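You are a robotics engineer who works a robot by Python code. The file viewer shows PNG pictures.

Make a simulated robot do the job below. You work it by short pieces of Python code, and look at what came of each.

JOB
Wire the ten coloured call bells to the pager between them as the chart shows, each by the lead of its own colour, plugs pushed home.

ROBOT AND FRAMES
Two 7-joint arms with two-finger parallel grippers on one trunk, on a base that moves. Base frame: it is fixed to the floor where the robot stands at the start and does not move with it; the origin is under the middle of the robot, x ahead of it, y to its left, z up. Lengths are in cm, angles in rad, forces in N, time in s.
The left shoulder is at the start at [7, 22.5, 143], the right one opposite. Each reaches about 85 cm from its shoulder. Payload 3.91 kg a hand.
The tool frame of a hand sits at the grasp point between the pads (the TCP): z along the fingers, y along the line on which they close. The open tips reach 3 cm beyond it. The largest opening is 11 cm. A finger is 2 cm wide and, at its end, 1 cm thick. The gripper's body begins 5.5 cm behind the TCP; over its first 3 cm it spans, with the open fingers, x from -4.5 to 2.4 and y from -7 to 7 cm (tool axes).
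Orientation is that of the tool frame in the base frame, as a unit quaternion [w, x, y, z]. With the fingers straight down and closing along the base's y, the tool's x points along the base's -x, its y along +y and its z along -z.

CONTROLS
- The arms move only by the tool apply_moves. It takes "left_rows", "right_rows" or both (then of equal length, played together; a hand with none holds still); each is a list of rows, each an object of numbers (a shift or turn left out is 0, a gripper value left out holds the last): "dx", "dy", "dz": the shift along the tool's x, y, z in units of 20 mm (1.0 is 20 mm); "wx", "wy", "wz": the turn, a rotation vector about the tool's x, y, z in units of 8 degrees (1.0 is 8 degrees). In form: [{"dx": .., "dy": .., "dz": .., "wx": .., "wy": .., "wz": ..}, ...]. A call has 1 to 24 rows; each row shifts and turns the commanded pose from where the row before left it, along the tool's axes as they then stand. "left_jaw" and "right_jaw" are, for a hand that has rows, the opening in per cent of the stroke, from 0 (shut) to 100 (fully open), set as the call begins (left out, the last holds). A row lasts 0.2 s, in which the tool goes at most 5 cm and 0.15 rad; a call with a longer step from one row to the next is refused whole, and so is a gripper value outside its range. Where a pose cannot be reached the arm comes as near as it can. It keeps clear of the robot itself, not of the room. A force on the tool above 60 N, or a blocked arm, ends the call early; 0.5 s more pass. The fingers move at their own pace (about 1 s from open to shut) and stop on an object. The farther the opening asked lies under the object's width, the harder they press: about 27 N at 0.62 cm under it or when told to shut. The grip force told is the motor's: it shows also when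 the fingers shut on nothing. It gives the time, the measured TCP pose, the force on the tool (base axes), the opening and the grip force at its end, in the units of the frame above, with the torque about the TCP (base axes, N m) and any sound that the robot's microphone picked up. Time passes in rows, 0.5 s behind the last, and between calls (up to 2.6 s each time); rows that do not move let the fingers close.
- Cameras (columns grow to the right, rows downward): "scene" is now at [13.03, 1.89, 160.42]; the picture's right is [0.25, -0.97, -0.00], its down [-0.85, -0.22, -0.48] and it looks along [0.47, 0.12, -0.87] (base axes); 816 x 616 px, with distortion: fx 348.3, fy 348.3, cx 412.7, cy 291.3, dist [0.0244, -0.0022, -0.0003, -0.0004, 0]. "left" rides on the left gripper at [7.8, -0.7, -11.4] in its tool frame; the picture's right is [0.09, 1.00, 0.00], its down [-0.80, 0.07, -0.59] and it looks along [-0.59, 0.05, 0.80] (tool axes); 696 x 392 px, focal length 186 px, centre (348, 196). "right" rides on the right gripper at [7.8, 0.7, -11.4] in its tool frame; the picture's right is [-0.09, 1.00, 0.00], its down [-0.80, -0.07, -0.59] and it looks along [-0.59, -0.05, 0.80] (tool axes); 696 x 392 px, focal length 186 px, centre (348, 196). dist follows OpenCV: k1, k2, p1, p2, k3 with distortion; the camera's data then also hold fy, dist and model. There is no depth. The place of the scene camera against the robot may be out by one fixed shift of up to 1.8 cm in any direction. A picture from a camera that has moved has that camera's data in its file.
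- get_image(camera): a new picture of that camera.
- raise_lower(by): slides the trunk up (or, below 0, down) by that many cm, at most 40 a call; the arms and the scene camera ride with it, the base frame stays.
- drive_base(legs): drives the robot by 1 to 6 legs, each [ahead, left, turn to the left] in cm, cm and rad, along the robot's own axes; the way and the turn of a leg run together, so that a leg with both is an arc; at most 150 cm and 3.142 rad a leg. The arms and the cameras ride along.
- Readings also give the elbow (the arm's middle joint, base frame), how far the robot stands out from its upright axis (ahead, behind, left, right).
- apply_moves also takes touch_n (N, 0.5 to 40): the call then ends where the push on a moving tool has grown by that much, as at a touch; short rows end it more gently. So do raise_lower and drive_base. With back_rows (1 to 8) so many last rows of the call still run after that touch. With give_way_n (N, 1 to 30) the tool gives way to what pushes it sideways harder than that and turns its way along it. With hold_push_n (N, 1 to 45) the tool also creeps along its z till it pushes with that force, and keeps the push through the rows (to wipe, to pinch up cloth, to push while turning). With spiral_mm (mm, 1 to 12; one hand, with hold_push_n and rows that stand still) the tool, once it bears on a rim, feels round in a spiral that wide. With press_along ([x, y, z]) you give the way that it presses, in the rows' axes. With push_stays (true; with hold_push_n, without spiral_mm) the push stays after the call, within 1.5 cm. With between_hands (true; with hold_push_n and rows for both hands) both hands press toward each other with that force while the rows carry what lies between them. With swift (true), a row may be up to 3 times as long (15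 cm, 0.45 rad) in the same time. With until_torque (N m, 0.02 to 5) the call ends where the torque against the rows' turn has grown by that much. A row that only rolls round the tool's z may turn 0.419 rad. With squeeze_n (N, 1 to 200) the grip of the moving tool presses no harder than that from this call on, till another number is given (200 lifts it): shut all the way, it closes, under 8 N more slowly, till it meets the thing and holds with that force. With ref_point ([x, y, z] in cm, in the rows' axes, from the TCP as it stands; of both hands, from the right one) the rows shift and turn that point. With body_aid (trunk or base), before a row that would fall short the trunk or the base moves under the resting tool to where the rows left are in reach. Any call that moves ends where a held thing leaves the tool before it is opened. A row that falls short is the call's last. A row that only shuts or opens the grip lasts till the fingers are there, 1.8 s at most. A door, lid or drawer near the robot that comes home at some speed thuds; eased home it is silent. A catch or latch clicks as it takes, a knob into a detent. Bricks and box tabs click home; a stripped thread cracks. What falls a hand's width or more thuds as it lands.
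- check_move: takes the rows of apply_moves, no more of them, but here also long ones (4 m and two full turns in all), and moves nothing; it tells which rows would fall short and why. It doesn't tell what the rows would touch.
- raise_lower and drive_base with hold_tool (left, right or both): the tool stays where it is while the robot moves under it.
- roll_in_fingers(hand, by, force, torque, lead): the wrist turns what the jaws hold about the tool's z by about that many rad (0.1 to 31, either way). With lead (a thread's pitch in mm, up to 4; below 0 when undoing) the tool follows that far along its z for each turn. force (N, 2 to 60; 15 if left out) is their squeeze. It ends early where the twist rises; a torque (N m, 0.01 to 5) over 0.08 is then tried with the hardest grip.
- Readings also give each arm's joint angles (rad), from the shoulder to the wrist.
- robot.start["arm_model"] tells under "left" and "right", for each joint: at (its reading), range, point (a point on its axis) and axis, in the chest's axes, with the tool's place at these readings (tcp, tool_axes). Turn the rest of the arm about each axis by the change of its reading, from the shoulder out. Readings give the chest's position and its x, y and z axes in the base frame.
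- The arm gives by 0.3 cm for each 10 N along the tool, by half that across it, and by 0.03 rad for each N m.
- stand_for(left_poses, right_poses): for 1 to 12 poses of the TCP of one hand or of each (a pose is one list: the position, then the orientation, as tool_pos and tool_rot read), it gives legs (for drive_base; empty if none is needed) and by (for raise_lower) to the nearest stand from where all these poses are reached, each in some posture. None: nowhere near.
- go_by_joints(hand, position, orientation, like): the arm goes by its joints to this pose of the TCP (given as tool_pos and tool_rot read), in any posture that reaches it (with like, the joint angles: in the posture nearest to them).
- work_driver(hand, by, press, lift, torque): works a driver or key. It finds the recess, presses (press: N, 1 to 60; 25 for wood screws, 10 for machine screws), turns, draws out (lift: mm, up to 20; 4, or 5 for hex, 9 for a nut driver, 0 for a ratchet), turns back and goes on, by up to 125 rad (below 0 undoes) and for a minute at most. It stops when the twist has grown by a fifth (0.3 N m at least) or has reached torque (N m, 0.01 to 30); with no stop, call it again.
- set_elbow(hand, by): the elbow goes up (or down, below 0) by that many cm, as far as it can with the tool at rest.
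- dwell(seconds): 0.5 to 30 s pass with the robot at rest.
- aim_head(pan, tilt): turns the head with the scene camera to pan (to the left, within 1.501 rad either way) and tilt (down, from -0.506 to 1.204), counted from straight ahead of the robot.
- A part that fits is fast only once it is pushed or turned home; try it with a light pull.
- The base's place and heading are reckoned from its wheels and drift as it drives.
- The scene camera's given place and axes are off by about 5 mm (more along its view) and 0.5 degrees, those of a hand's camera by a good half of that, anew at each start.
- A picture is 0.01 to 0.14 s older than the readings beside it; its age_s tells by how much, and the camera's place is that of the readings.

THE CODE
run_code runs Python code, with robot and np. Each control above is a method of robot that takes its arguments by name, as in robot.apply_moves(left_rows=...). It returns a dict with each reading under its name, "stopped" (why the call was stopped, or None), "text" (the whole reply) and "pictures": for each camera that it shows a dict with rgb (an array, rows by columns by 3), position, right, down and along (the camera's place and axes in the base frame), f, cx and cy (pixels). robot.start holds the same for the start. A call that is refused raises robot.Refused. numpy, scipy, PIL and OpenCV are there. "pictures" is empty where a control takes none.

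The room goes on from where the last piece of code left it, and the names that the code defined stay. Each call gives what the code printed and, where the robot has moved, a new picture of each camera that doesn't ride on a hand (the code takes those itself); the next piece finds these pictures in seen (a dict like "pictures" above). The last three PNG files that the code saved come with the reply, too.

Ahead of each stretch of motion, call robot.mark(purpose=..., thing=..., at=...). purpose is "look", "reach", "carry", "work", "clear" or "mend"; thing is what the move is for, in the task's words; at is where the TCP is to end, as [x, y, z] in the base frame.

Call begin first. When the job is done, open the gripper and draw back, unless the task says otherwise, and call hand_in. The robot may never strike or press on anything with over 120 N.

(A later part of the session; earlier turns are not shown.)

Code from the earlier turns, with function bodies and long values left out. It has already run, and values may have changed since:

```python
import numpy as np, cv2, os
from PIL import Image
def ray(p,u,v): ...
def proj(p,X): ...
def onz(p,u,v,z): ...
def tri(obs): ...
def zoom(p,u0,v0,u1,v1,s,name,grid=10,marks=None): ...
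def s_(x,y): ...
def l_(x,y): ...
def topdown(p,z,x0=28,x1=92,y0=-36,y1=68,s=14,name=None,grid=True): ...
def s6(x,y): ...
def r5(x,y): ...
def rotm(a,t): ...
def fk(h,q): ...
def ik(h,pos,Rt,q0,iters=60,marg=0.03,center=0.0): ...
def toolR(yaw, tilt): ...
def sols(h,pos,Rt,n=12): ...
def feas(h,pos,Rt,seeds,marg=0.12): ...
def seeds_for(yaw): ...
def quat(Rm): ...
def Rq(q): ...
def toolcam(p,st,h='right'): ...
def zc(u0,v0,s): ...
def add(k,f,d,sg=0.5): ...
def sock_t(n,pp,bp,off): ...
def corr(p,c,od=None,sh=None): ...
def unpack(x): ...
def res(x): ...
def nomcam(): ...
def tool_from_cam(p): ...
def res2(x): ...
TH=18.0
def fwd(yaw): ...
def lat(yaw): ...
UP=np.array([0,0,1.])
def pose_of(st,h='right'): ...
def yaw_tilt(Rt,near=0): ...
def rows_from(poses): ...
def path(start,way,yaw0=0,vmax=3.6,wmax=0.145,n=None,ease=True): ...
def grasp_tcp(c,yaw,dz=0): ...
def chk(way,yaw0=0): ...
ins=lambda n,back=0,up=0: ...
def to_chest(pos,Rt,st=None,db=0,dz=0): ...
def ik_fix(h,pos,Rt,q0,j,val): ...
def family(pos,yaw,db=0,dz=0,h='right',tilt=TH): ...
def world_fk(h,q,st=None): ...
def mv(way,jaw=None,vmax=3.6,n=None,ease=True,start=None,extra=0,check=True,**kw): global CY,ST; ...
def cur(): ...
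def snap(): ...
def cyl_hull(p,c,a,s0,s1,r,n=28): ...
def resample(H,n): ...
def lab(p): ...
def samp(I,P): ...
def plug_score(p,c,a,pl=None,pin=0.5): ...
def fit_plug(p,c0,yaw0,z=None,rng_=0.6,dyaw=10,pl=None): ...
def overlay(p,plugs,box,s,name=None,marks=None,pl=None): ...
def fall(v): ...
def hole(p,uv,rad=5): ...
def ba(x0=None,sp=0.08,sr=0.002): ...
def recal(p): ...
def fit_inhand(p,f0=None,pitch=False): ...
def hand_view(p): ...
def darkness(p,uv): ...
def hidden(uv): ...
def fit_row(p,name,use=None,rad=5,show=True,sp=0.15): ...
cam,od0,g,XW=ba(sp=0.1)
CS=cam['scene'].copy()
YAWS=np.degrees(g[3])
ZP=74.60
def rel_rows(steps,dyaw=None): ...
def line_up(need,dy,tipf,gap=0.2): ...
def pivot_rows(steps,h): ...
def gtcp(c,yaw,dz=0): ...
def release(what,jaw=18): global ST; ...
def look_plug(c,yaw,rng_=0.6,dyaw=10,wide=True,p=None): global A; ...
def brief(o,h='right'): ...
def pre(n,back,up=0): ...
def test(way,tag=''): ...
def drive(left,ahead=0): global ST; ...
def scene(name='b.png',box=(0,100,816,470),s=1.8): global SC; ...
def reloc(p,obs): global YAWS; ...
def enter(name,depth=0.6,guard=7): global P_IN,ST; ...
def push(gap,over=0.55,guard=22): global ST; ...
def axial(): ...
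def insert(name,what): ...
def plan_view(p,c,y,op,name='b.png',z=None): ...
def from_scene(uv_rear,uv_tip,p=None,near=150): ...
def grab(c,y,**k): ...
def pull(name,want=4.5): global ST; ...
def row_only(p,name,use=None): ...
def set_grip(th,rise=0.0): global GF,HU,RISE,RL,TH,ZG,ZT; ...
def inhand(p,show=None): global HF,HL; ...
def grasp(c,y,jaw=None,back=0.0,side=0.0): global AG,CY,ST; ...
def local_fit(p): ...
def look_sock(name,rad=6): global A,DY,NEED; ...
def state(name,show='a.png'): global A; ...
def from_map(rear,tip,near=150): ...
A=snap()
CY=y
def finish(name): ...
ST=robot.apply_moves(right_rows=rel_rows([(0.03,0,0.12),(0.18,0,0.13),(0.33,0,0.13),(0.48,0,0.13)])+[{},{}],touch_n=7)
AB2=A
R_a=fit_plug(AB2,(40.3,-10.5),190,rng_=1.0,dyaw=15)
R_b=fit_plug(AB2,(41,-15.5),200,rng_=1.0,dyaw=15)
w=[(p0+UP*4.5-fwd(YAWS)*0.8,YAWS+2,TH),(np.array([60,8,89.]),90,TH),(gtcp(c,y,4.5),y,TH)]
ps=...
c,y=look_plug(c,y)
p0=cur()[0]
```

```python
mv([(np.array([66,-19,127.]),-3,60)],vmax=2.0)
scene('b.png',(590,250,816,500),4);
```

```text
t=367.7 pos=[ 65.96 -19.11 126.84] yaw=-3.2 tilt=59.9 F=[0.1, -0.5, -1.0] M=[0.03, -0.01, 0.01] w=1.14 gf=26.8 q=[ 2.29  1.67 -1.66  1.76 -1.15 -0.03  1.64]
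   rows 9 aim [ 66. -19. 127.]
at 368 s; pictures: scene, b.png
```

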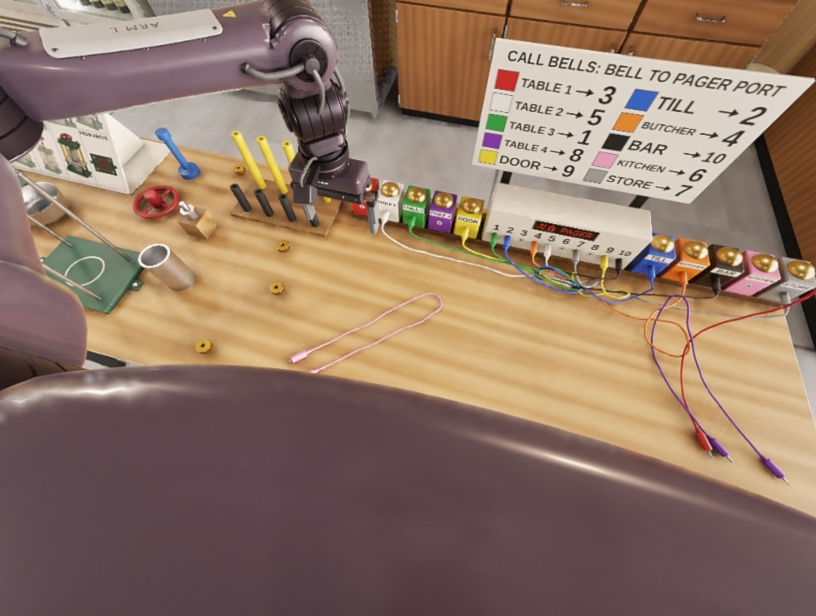

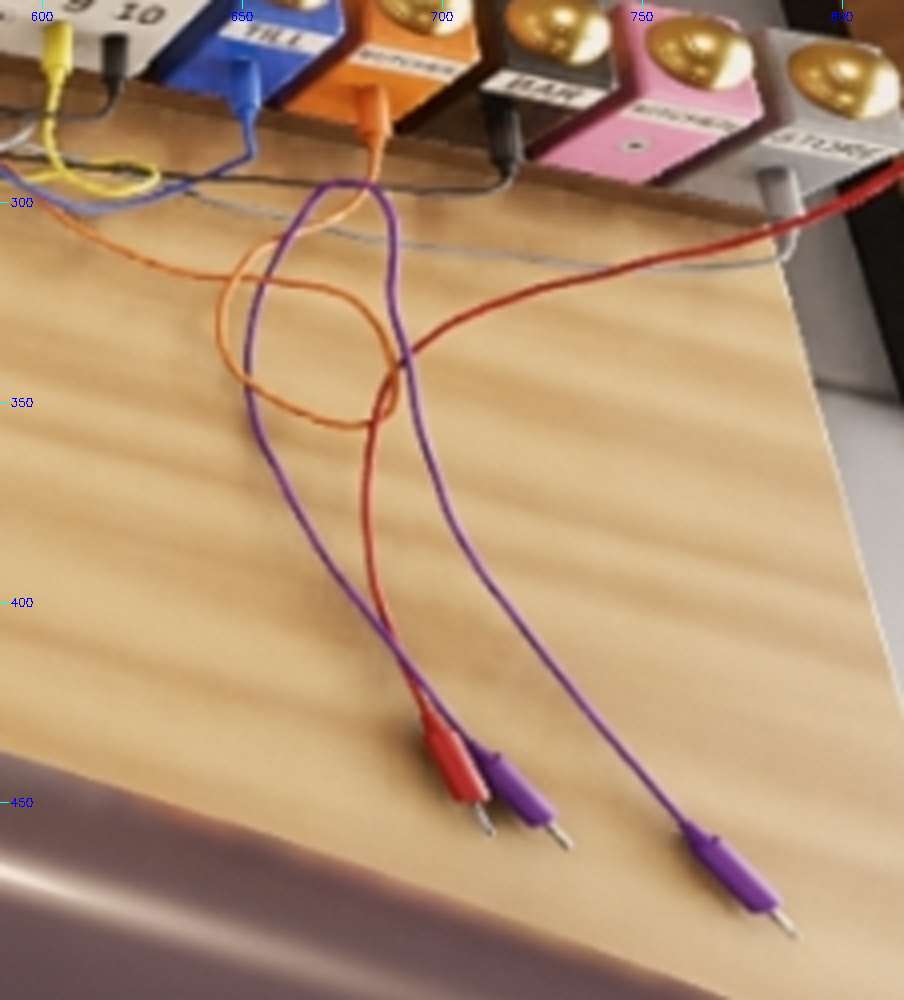

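```python
mv([(np.array([62,-17,140.]),-12,74)],vmax=2.0)
scene('b.png',(590,250,816,500),4);
```

```text
t=370.0 pos=[ 62.06 -16.84 140.08] yaw=-11.7 tilt=74.2 F=[0.0, 0.0, -0.4] M=[-0.01, 0.01, 0.03] w=1.16 gf=26.7 q=[ 2.38  1.62 -1.42  1.88 -1.27 -0.2   1.84]
   rows 9 aim [ 62. -17. 140.]
at 370 s; pictures: scene, b.png
```

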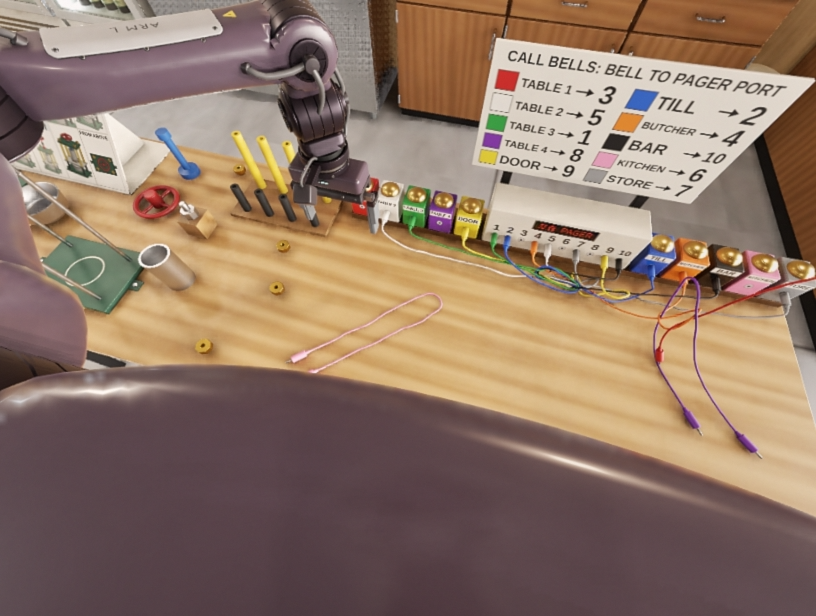

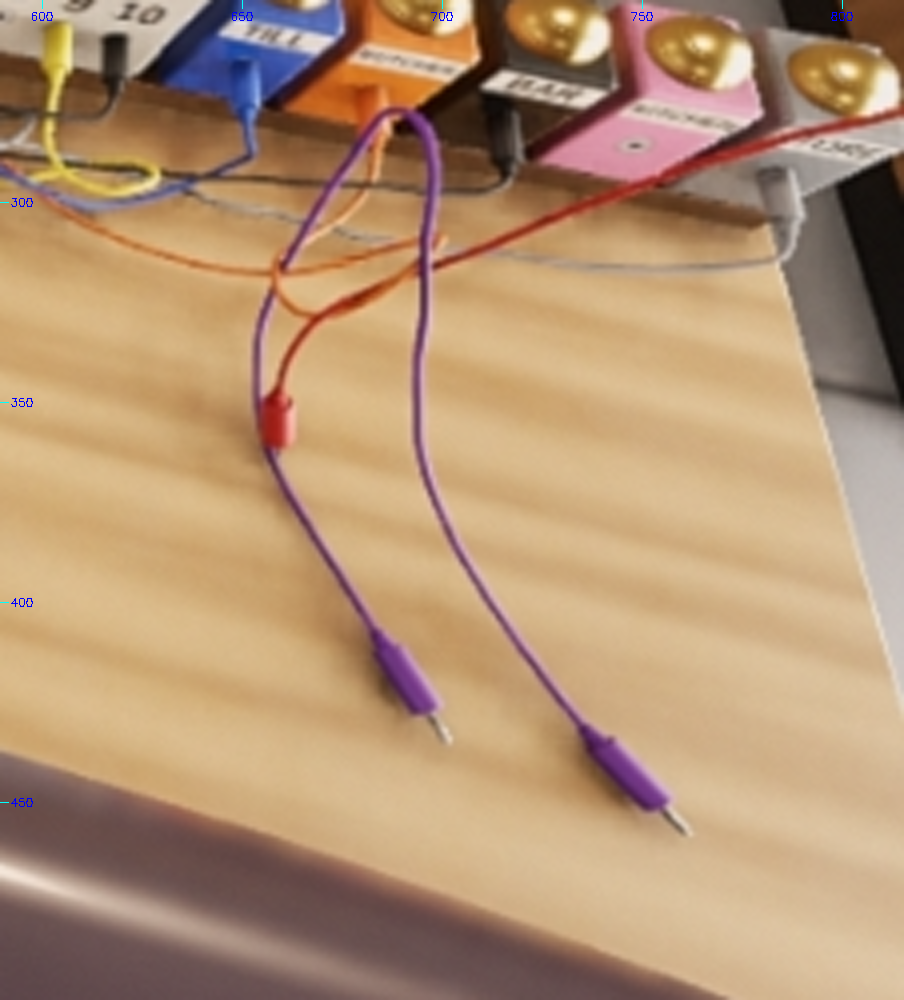

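```python
p=snap(); zoom(p,0,0,696,260,1.3,'a.png',grid=0)
mv([(np.array([61,-17,153.]),-18,84)],vmax=1.8)
scene('b.png',(590,200,816,480),3.5);
```

```text
t=372.8 pos=[ 60.81 -16.93 152.88] yaw=-17.9 tilt=84.0 F=[-0.4, -0.5, -0.7] M=[0.01, 0.01, -0.03] w=1.16 gf=26.6 q=[ 2.44  1.38 -1.25  1.66 -1.37 -0.36  1.86]
   rows 9 aim [ 61. -17. 153.]
at 373 s; pictures: scene, a.png, b.png
```

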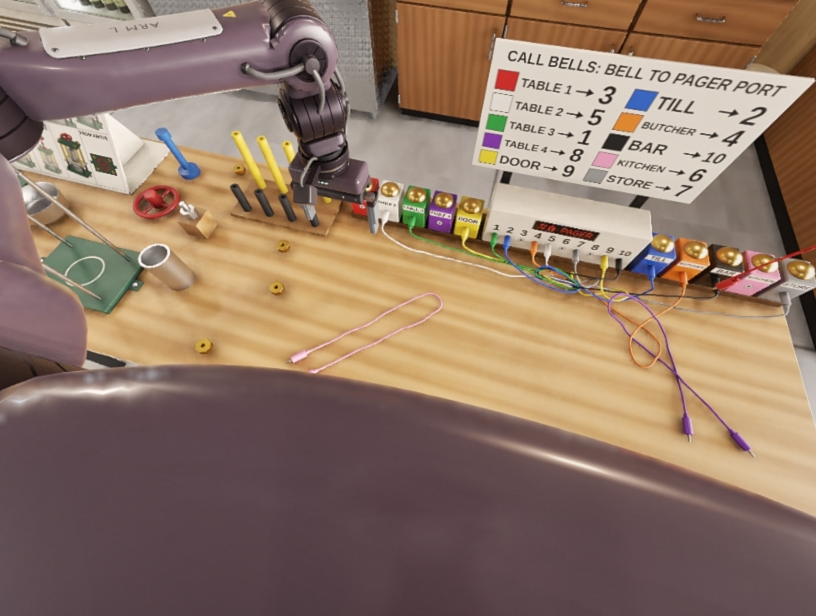

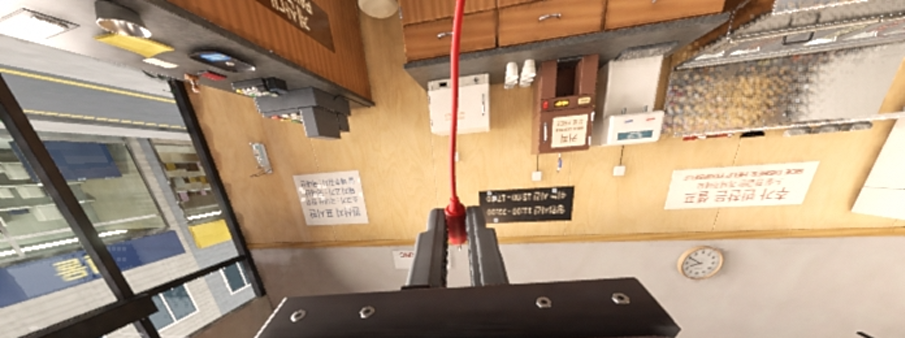

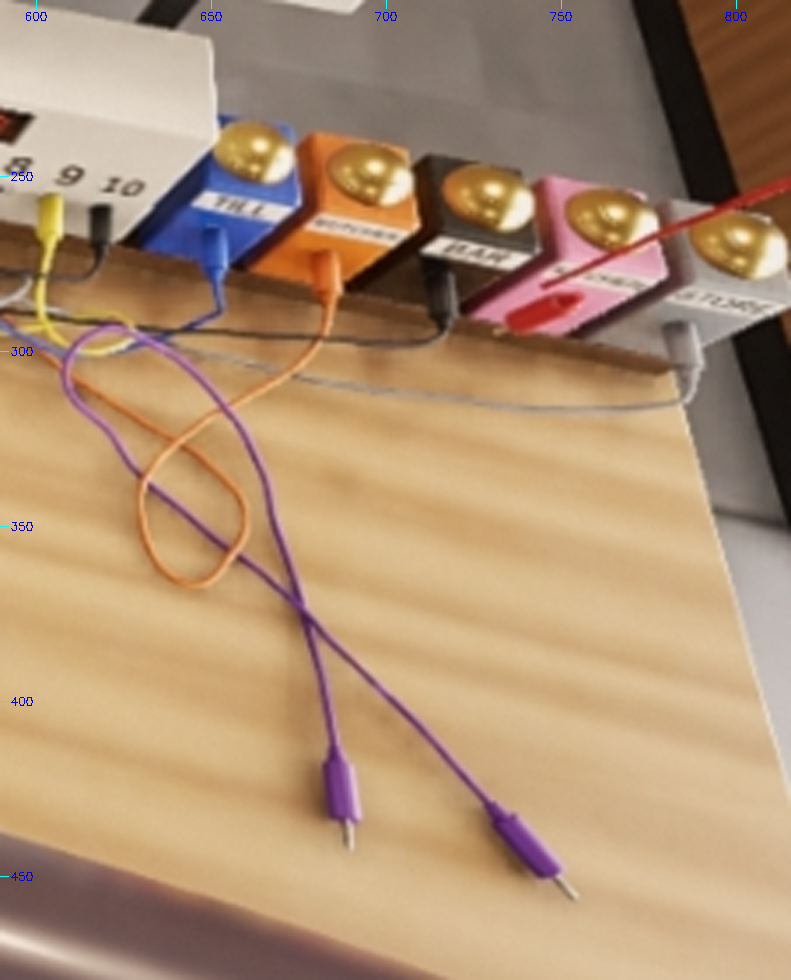

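```python
scene('b.png',(620,220,816,360),4)
w1=[(np.array([57,2,152.]),10,80),(np.array([53,20,148.]),40,76),(np.array([52,25,142.5]),45,72)]
w2=[(np.array([50,19,134.]),40,66),(np.array([49,9,123.]),30,55),(np.array([57,6,110.]),20,42),(np.array([67,14,96.]),8,27),(pre('p3',1.7,4.5)-lat(YAWS)*0.3,YAWS+1,18),(pre('p3',1.1),YAWS,18)]
test(w1,'w1'); test(w1+w2,'all')
```

```text
w1 13 every row is in reach
all 17 right hand would fall short: row 8, 9, 10, 11, 12, 13 (row 8: joint 4 at its end (1 is at the shoulder); short by 6.0 cm and 0.087 rad; another posture of the arm reaches the last pose; with body_aid the robot looks for a place fr
at 376 s; pictures: scene, b.png
```

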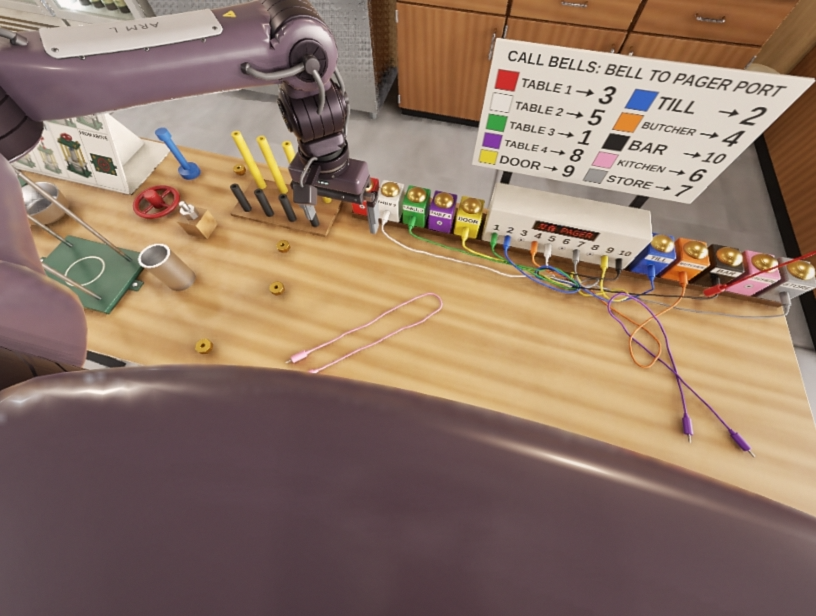

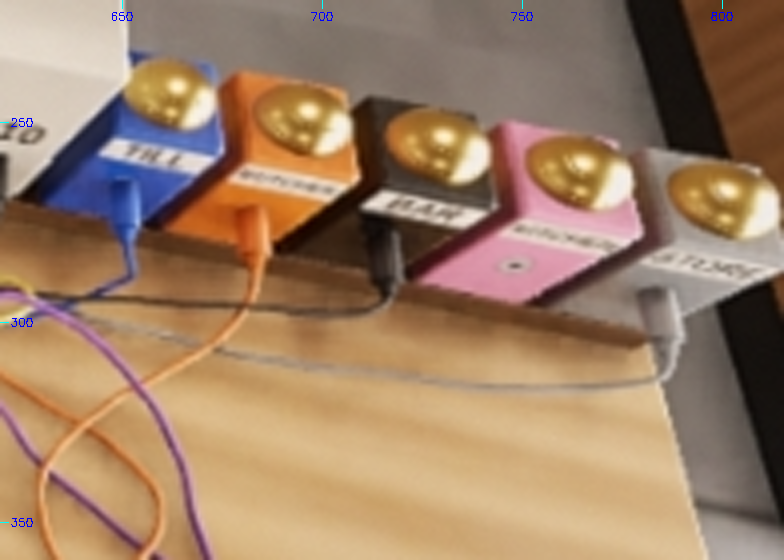

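```python
ims=[];
for k in range(12):
    o=robot.get_image(camera='scene'); im=o['pictures']['scene']['rgb']; ims.append(im[200:420,600:816])
print(o['text'],o.get('taken'))
Image.fromarray(np.vstack([np.hstack(ims[:6]),np.hstack(ims[6:])])).save('a.png')
print(proj(SC,np.array([[61,-17,88],[61,-7,88],[61,-27,88],[51,-17,88],[71,-17,88]])))
```

```text
taken 
[[777.642 335.414]
 [710.947 324.772]
 [847.483 346.545]
 [799.13  397.379]
 [759.809 283.103]]
at 380 s; pictures: a.png
```

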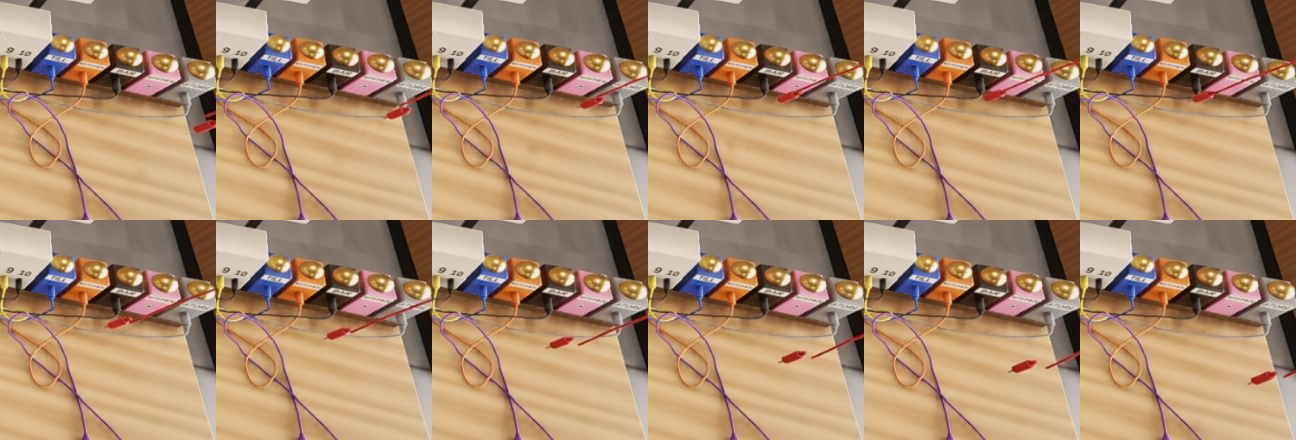

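```python
tail=[(np.array([68,14,95.]),8,27),(pre('p3',1.7,4.5)-lat(YAWS)*0.3,YAWS+1,18),(pre('p3',1.1),YAWS,18)]
cands={
'a':[(np.array([59,2,152.]),15,76),(np.array([56,20,148.]),50,68),(np.array([55,24,142.]),55,62),(np.array([55,17,133.]),55,52),(np.array([54,7,122.]),45,42),(np.array([59,5,108.]),25,32)],
'b':[(np.array([59,2,152.]),15,78),(np.array([57,20,148.]),50,74),(np.array([57,24,142.]),60,70),(np.array([57,17,133.]),65,62),(np.array([55,7,122.]),55,50),(np.array([59,5,108.]),28,35)],
'c':[(np.array([60,2,152.]),10,74),(np.array([59,20,148.]),35,64),(np.array([59,24,142.]),40,58),(np.array([58,17,133.]),40,48),(np.array([56,7,122.]),35,38),(np.array([60,5,108.]),22,30)]}
for k,w in cands.items(): test(w+tail,k)
```

```text
a 17 every row is in reach
b 17 every row is in reach
c 17 every row is in reach
at 383 s; pictures: scene
```

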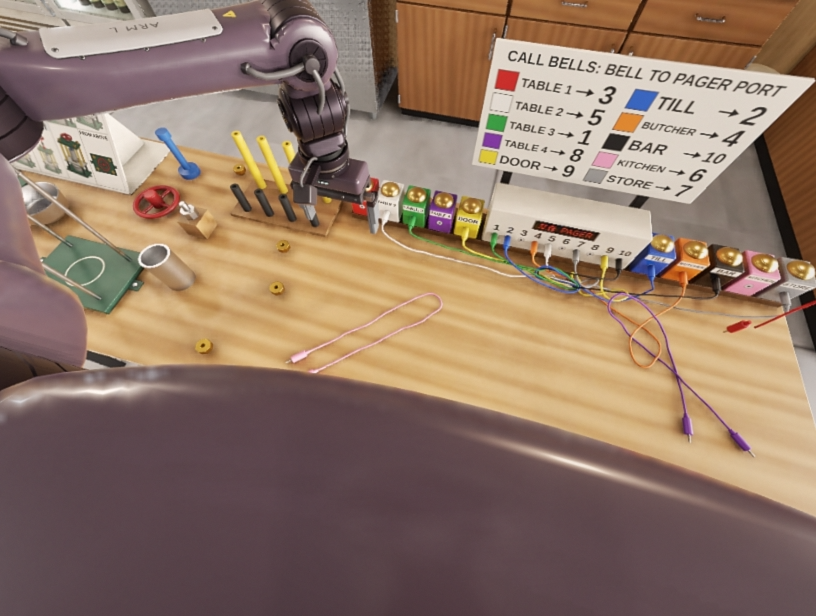

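```python
mv([(np.array([58,2,152.]),15,76),(np.array([54.5,19,148.]),50,68),(np.array([54,23,142.]),55,62),(np.array([54,20,136.]),55,55)],vmax=2.3)
scene('b.png',(400,230,816,480),3);
```

```text
t=390.3 pos=[ 54.33  19.85 135.92] yaw=55.1 tilt=55.0 F=[-0.2, -0.6, 0.0] M=[0.03, 0.0, 0.01] w=1.16 gf=27.8 q=[ 2.2   1.27 -1.17  2.19 -1.16  0.64  2.01]
   rows 24 aim [ 54.  20. 136.]
at 390 s; pictures: scene, b.png
```

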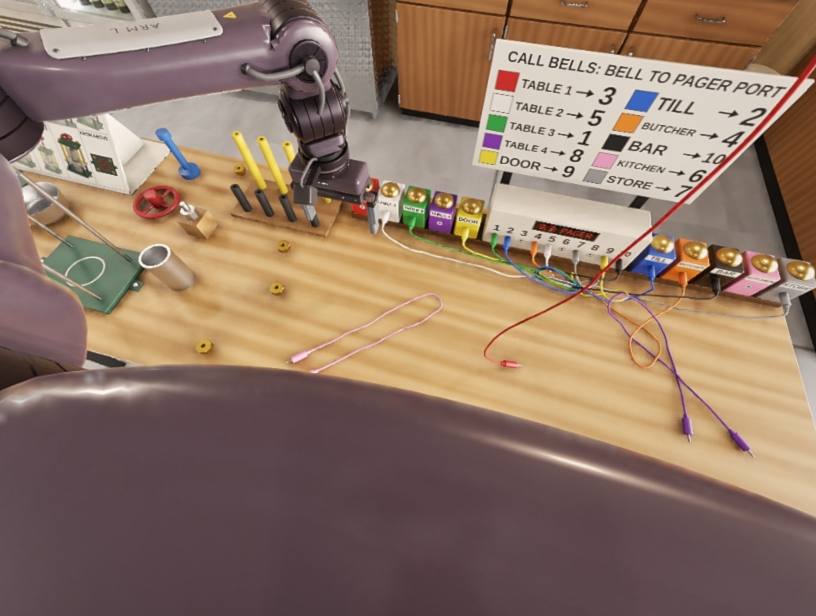

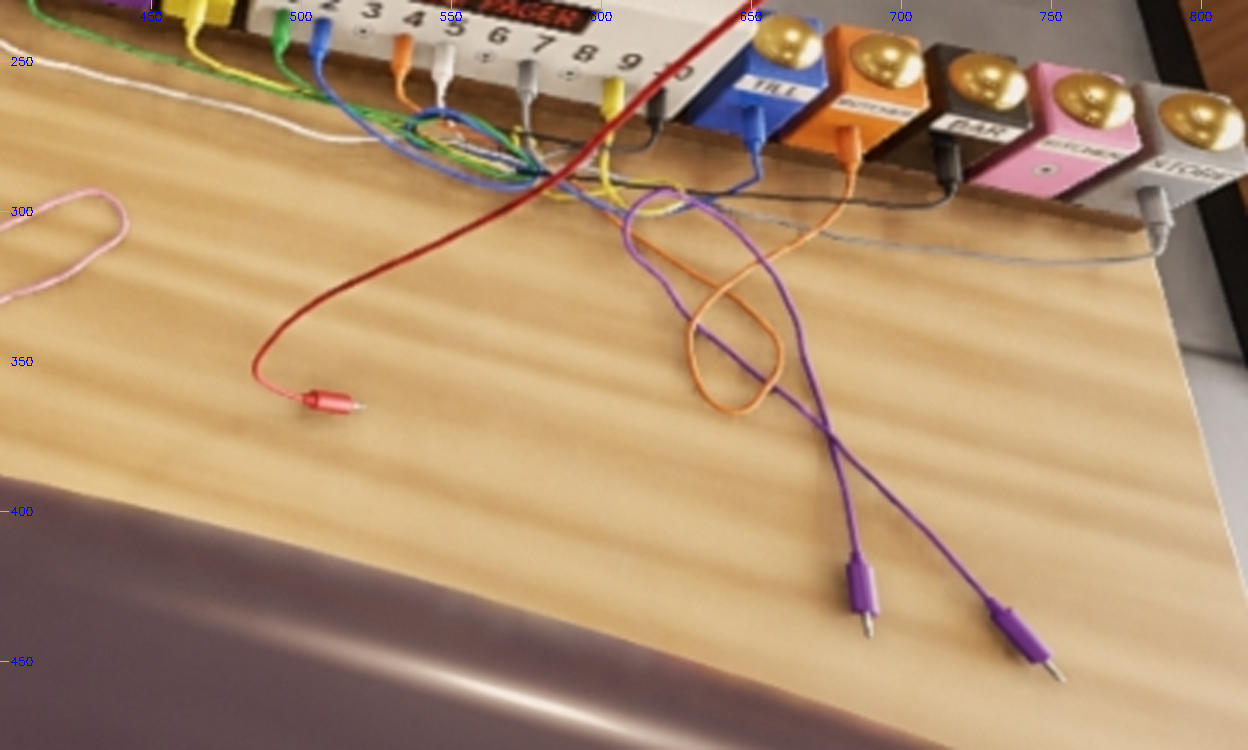

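```python
print({k:np.round(v,2) for k,v in XW.items()})
print(cur())
scene('s.png')
```

```text
{'red': array([83.48, 59.9 , 78.8 ]), 'white': array([82.99, 53.63, 78.8 ]), 'green': array([82.5 , 47.36, 78.8 ]), 'purple': array([82.01, 41.08, 78.8 ]), 'yellow': array([81.52, 34.81, 78.8 ]), 'p1': array([81.02, 28.34, 78.8 ]), 'p2': array([80.78, 25.35, 78.8 ]), 'p3': array([80.55, 22.36, 78.8 ]), 'p4': array([80.32, 19.37, 78.8 ]), 'p5': array([80.08, 16.38, 78.8 ]), 'p6': array([79.85, 13.38, 78.8 ]), 'p7': array([79.62, 10.39, 78.8 ]), 'p8': array([79.38,  7.4 , 78.8 ]), 'p9': array([79.15,  4.41, 78.8 ]), 'p10': array([78.92,  1.42, 78.8 ]), 'blue': array([78.41, -5.05, 78.8 ]), 'orange': array([ 77.92, -11.32,  78.8 ]), 'black': array([ 77.43, -17.6 ,  78.8 ]), 'pink': array([ 76.94, -23.87,  78.8 ]), 'grey': array([ 76.45, -30.14,  78.8 ]), 'Qb1': array([48.03,  0.52, 74.53]), 'Qb2': array([44.43,  3.04, 74.53]), 'Qg1': array([44.9 , 51.56, 74.53]), 'Qg2': array([41.7 , 48.48, 74.53]), 'Qgy1': array([73.14, 39.17, 74.53]), 'Qgy2': array([68.78, 39.67, 74.53]), 'Qk1': array([40.62, 35.76, 74.53]), 'Qk2': array([41.29, 39.91, 74.53]), 'Qo1': array([59.35,  0.95, 74.53]), 'Qo2': array([54.21,  1.48, 74.53]), 'Qpi1': array([46.7 , 63.97, 74.53]), 'Qpi2': array([43.39, 61.12, 74.53]), 'Qpu1': array([ 39.74, -25.51,  74.53]), 'Qpu2': array([ 40.06, -22.02,  74.53]), 'Qr1': array([ 37.79, -14.6 ,  74.53]), 'Qr2': array([ 40.06, -11.06,  74.53]), 'Qw1': array([ 64.51, -13.45,  74.53]), 'Qw2': array([65.69, -9.29, 74.53]), 'Qy1': array([43.32, 13.92, 74.53]), 'Qy2': array([42.86, 18.27, 74.53])}
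(array([ 54.33,  19.85, 135.92]), array([[-0.332, -0.82 ,  0.466],
       [-0.468,  0.572,  0.674],
       [-0.819,  0.006, -0.574]]))
at 391 s; pictures: s.png
```

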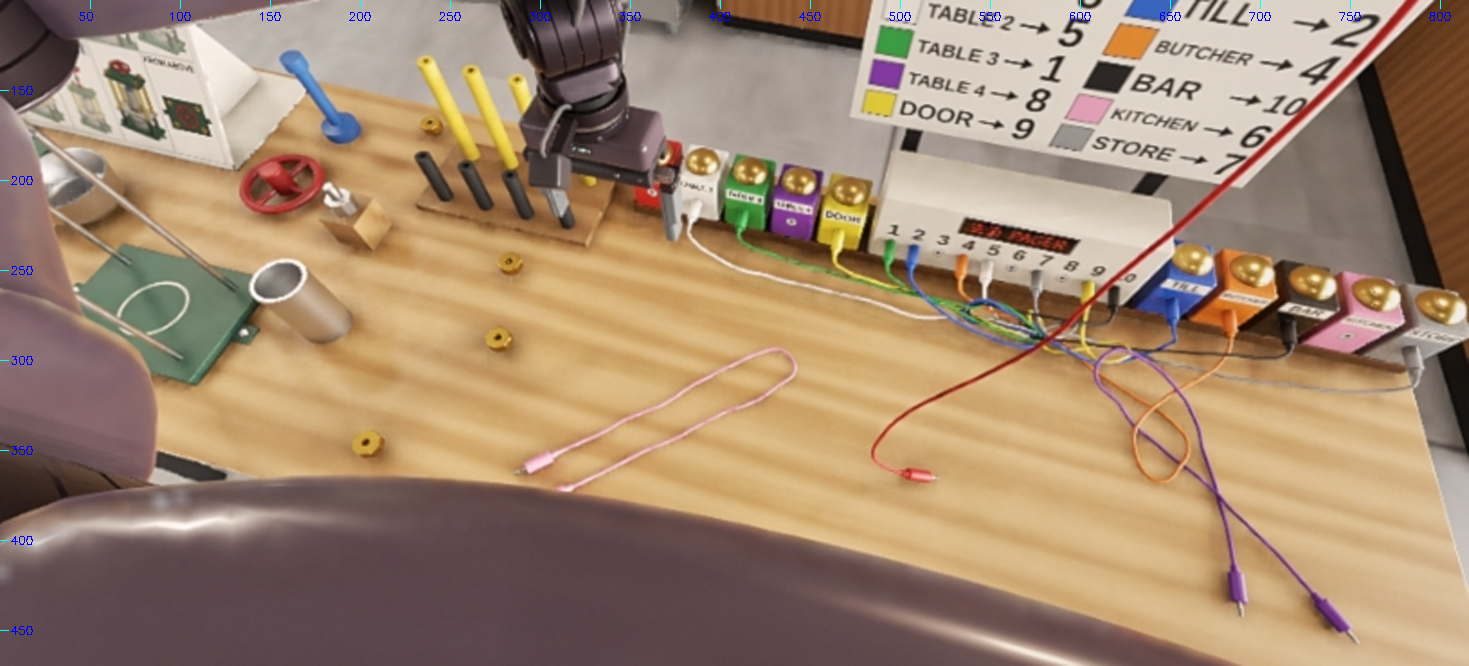

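```python
zoom(SC,470,330,550,390,10,'a.png',grid=10)
c,y=from_scene((503,363.5),(521,365),near=270)
cr,yr=c,y
print(ST['right_joints'] if 'right_joints' in ST else [k for k in ST.keys()])
print([ (np.round(j['range'],2)) for j in robot.start['arm_model']['right']['joints']] if 'joints' in robot.start['arm_model']['right'] else robot.start['arm_model']['right'])
w1=[((57,24,124),48,45),((62,28,108),28,32),((69,26,94),8,24),(pre('p3',1.7,4.5),YAWS+1,18),(pre('p3',1.1),YAWS,18)]
test(w1,'left arc')
for yy in (y,y-360):
    test(w1+[(pre('p3',2,5),YAWS,18),((62,22,90),yy/2,18),(gtcp(c,yy,4.5),yy,18),(gtcp(c,yy,0),yy,18)],'pick %d'%yy)
```

```text
scene plug [52.808 22.446 74.6  ] 273.1 4.59
['stopped', 'text', 'time_s', 'left_tool_pos', 'left_tool_rot', 'left_contact_force', 'left_moment', 'left_width', 'left_gripper_force', 'left_joint angles', 'left_elbow', 'right_tool_pos', 'right_tool_rot', 'right_contact_force', 'right_moment', 'right_width', 'right_gripper_force', 'right_joint angles', 'right_elbow', "right joints allow a turn about the tool's z of", 'trunk travel left (down, up)', 'robot x, y, heading', 'stands out', 'chest position', 'chest axes', 'head pan, tilt', 'pictures']
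{'at': [0.34959, 0.2508, 0.52936, 1.45892, 0.09687, -1.88408, -0.67213], 'range': [[-1.15192, 2.96706], [-0.40143, 2.56563], [-2.56563, 2.56563], [0.03491, 2.51327], [-1.46608, 1.46608], [-2.00713, 2.00713], [-3.00197, 3.00197]], 'point': [[6.42, -15.46, 0.05], [6.42, -22.46, 0.05], [9.44, -24.7, -8.13], [18.02, -30.89, -26.38], [41.28, -45.92, -19.37], [46.85, -50.36, -17.02], [46.89, -50.37, -22.52]], 'axis': [[0.0, -1.0, 0.0003], [-0.9381, -0.0001, -0.3463], [0.3354, -0.2485, -0.9087], [-0.548, -0.8361, 0.0263], [0.2477, -0.1923, -0.9495], [-0.6227, -0.7824, -0.004], [0.007, -0.0004, -1.0]], 'slides': [False, False, False, False, False, False, False], 'tcp': [46.98, -50.37, -36.02], 'tool_axes': [[-1.0, 0.0001, -0.007], [0.0001, 1.0, -0.0004], [0.007, -0.0004, -1.0]]}
left arc 17 every row is in reach
pick 273 18 every row is in reach
pick -86 15 right hand would fall short: row 11, 12, 13, 14, 15 (row 11: joint 5, 7 at its end (1 is at the shoulder); short by 4.8 cm and 0.279 rad; another posture of the arm reaches the last pose; with body_aid the robot looks for a place
at 391 s; pictures: scene, a.png
```

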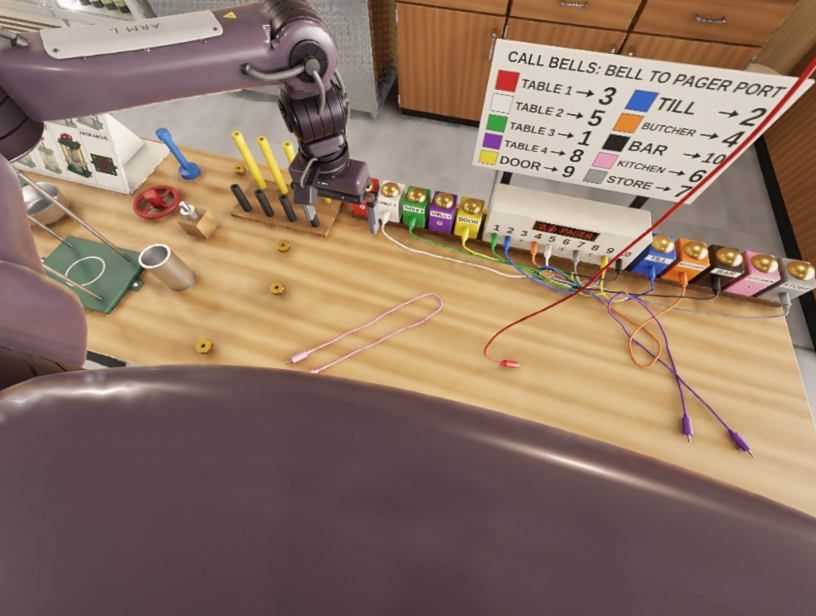

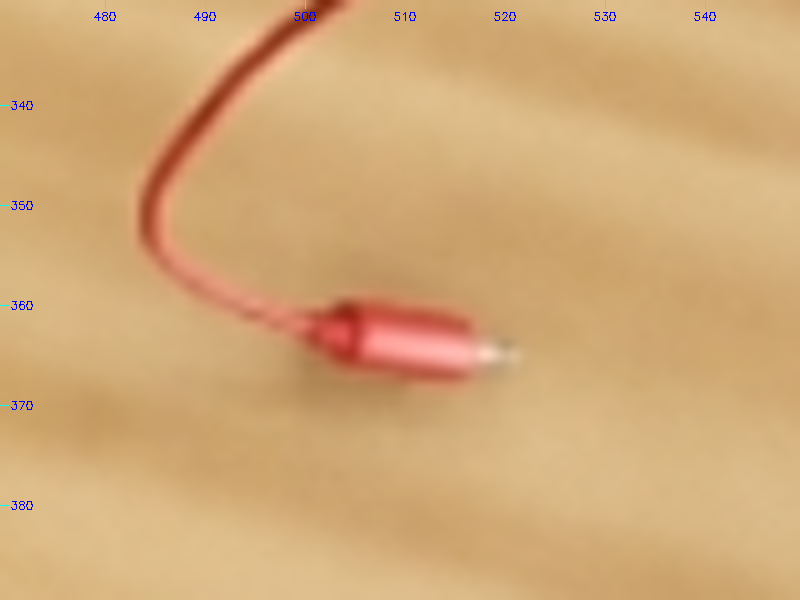

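```python
w1=[((56,26,125),52,46),((59,32,111),36,34),((66,32,98),16,25),(pre('p3',2.2,4.5)+lat(YAWS)*0.8,YAWS+4,18),(pre('p3',1.1),YAWS,18)]
if test(w1,'arc'):
    robot.mark(purpose='carry',thing='red plug to port 3',at=pre('p3',-1.3).tolist())
    mv(w1,vmax=3.2)
    look_sock('p3')
    scene()
```

```text
arc 18 every row is in reach
t=396.7 pos=[75.82 22.27 81.58] yaw=-4.8 tilt=18.1 F=[0.6, -0.1, -0.7] M=[0.0, -0.02, -0.01] w=1.16 gf=27.1 q=[ 1.44  0.31 -1.97  1.23 -0.94 -0.24  2.52]
   rows 22 aim [75.67 22.74 81.51]
plug ahead now 1.14, at grasp 1.14
holes {'purple': 0.0, 'p3': 0.0, 'p6': 0.1, 'p8': 0.0}
hole in hand frame [ 4.675  0.367 -2.853] shift from map [-0.022 -0.072 -0.079  0.001  0.003] row yaw 0.5
need [ 0.884  0.367 -0.143] yaw 0.5
at 397 s; pictures: scene, a.png, b.png
```

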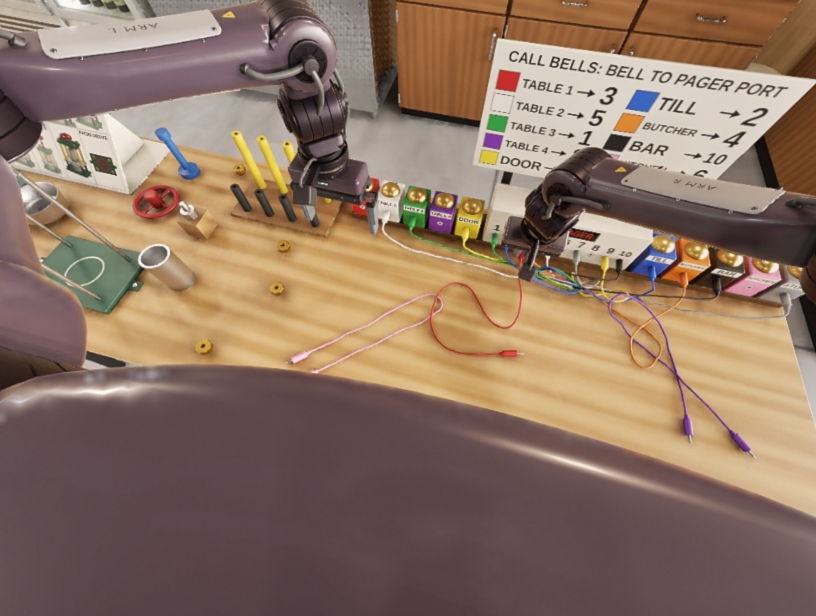

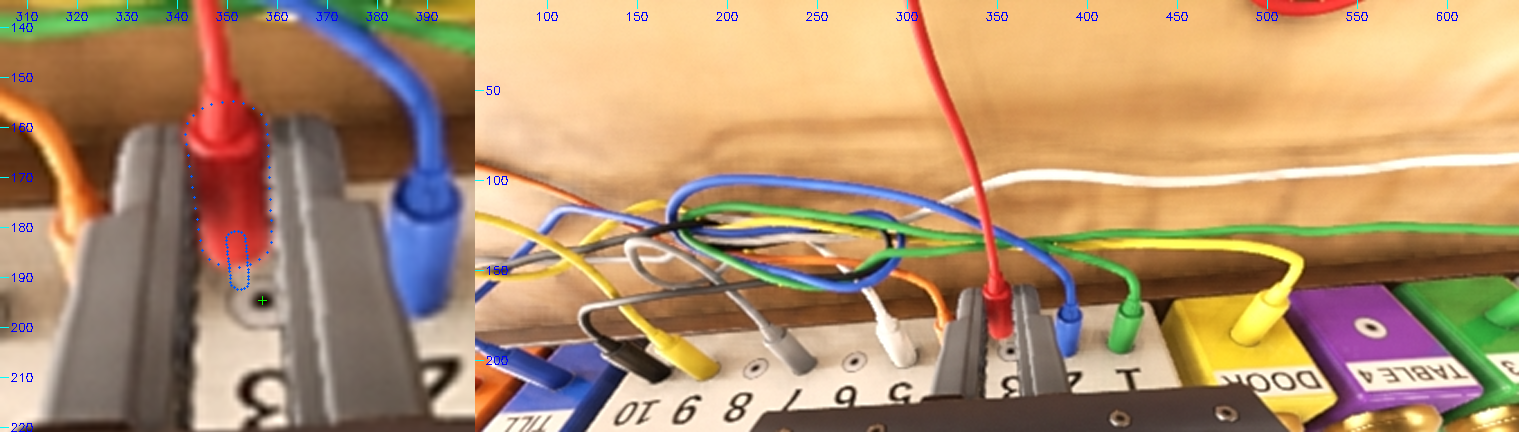

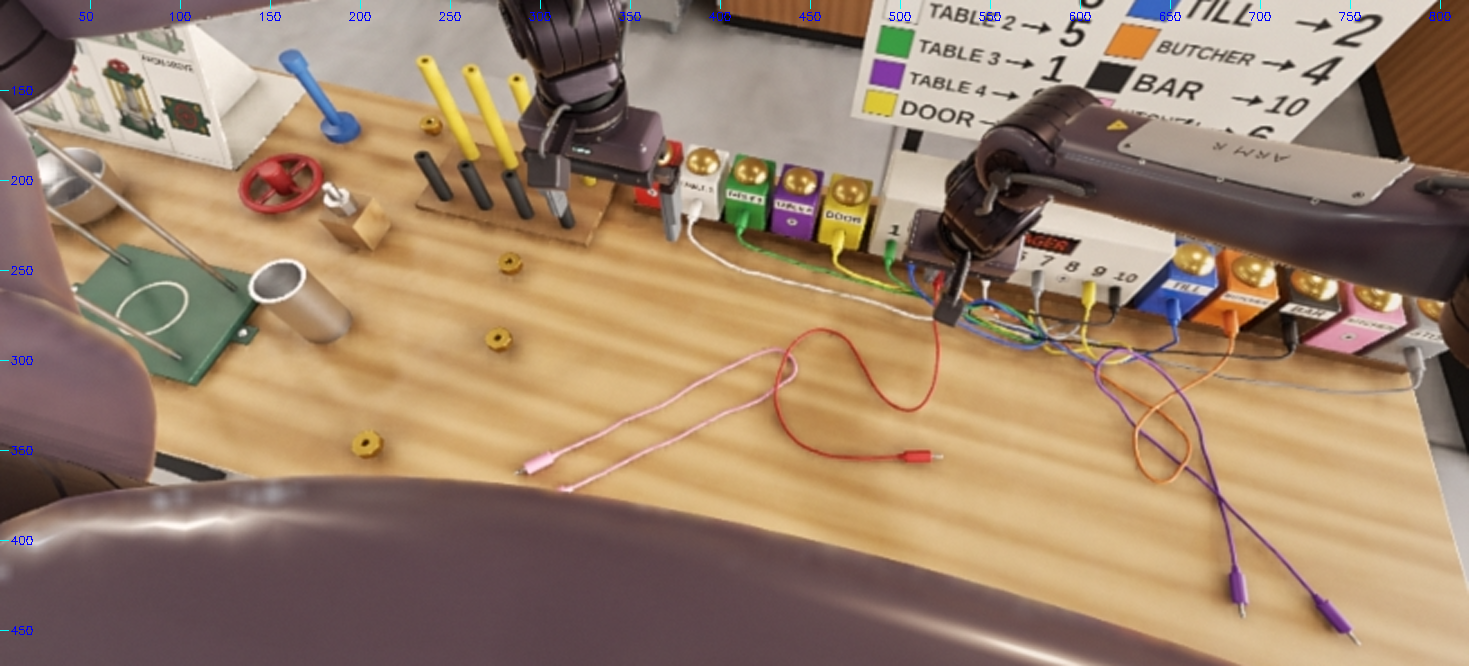

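```python
insert('p3','red plug in port 3')
```

```text
t=398.8 pos=[77.21 22.49 81.54] yaw=-4.4 tilt=18.1 F=[-3.3, -1.45, 0.3] M=[-0.02, 0.06, -0.08] w=1.16 gf=26.2 q=[ 1.43  0.27 -1.97  1.15 -0.93 -0.21  2.47]
socket [ 3.183  0.02  -2.711] gap 0.69 (plug moved -0.00)
t=400.6 pos=[78.1  22.46 81.58] yaw=-4.3 tilt=17.8 F=[-12.05, -1.51, 2.64] M=[-0.08, 0.21, -0.04] w=1.16 gf=27.4 q=[ 1.43  0.23 -1.99  1.08 -0.92 -0.16  2.46]
   >> heard: snap
socket [ 2.499  0.028 -2.72 ] gap -0.00 (plug moved -0.00)
t=401.7 pos=[78.06 22.46 81.55] yaw=-4.2 tilt=18.4 F=[0.95, -1.5, -0.64] M=[-0.01, 0.01, -0.04] w=1.16 gf=26.1 q=[ 1.44  0.25 -1.99  1.12 -0.91 -0.19  2.47]
pull 1.1 N
socket [ 2.506  0.016 -2.716] gap 0.01 (plug moved -0.04)
t=402.4 pos=[78.05 22.46 81.53] yaw=-4.3 tilt=18.7 F=[4.34, -1.84, -0.86] M=[-0.07, -0.02, 0.01] w=1.16 gf=27.0 q=[ 1.44  0.25 -1.99  1.12 -0.91 -0.2   2.48]
pull 4.5 N
socket [ 2.512  0.014 -2.713] gap 0.02 (plug moved -0.04)
HOME p3
at 402 s; pictures: scene, a.png
```

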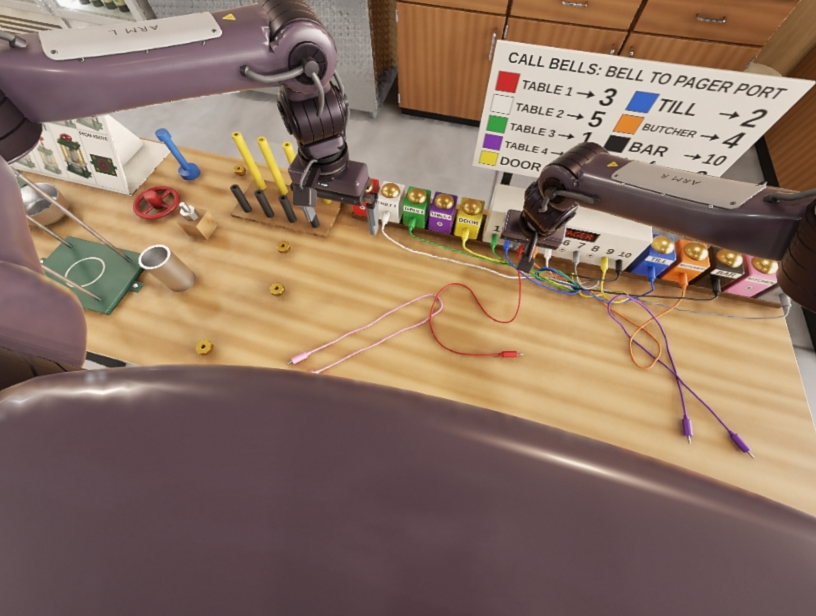

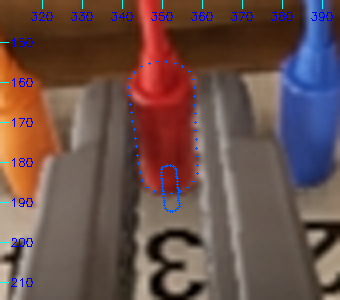

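```python
SC=corr(robot.get_image(camera='scene')['pictures']['scene'],CS)
zoom(SC,580,260,770,470,5.5,'a.png',grid=20)
zoom(SC,590,275,690,385,10,'b.png',grid=10)
topdown(SC,74.4,35,85,-30,45,s=16,name='c.png')
```

```text
at 402 s; pictures: a.png, b.png, c.png
```

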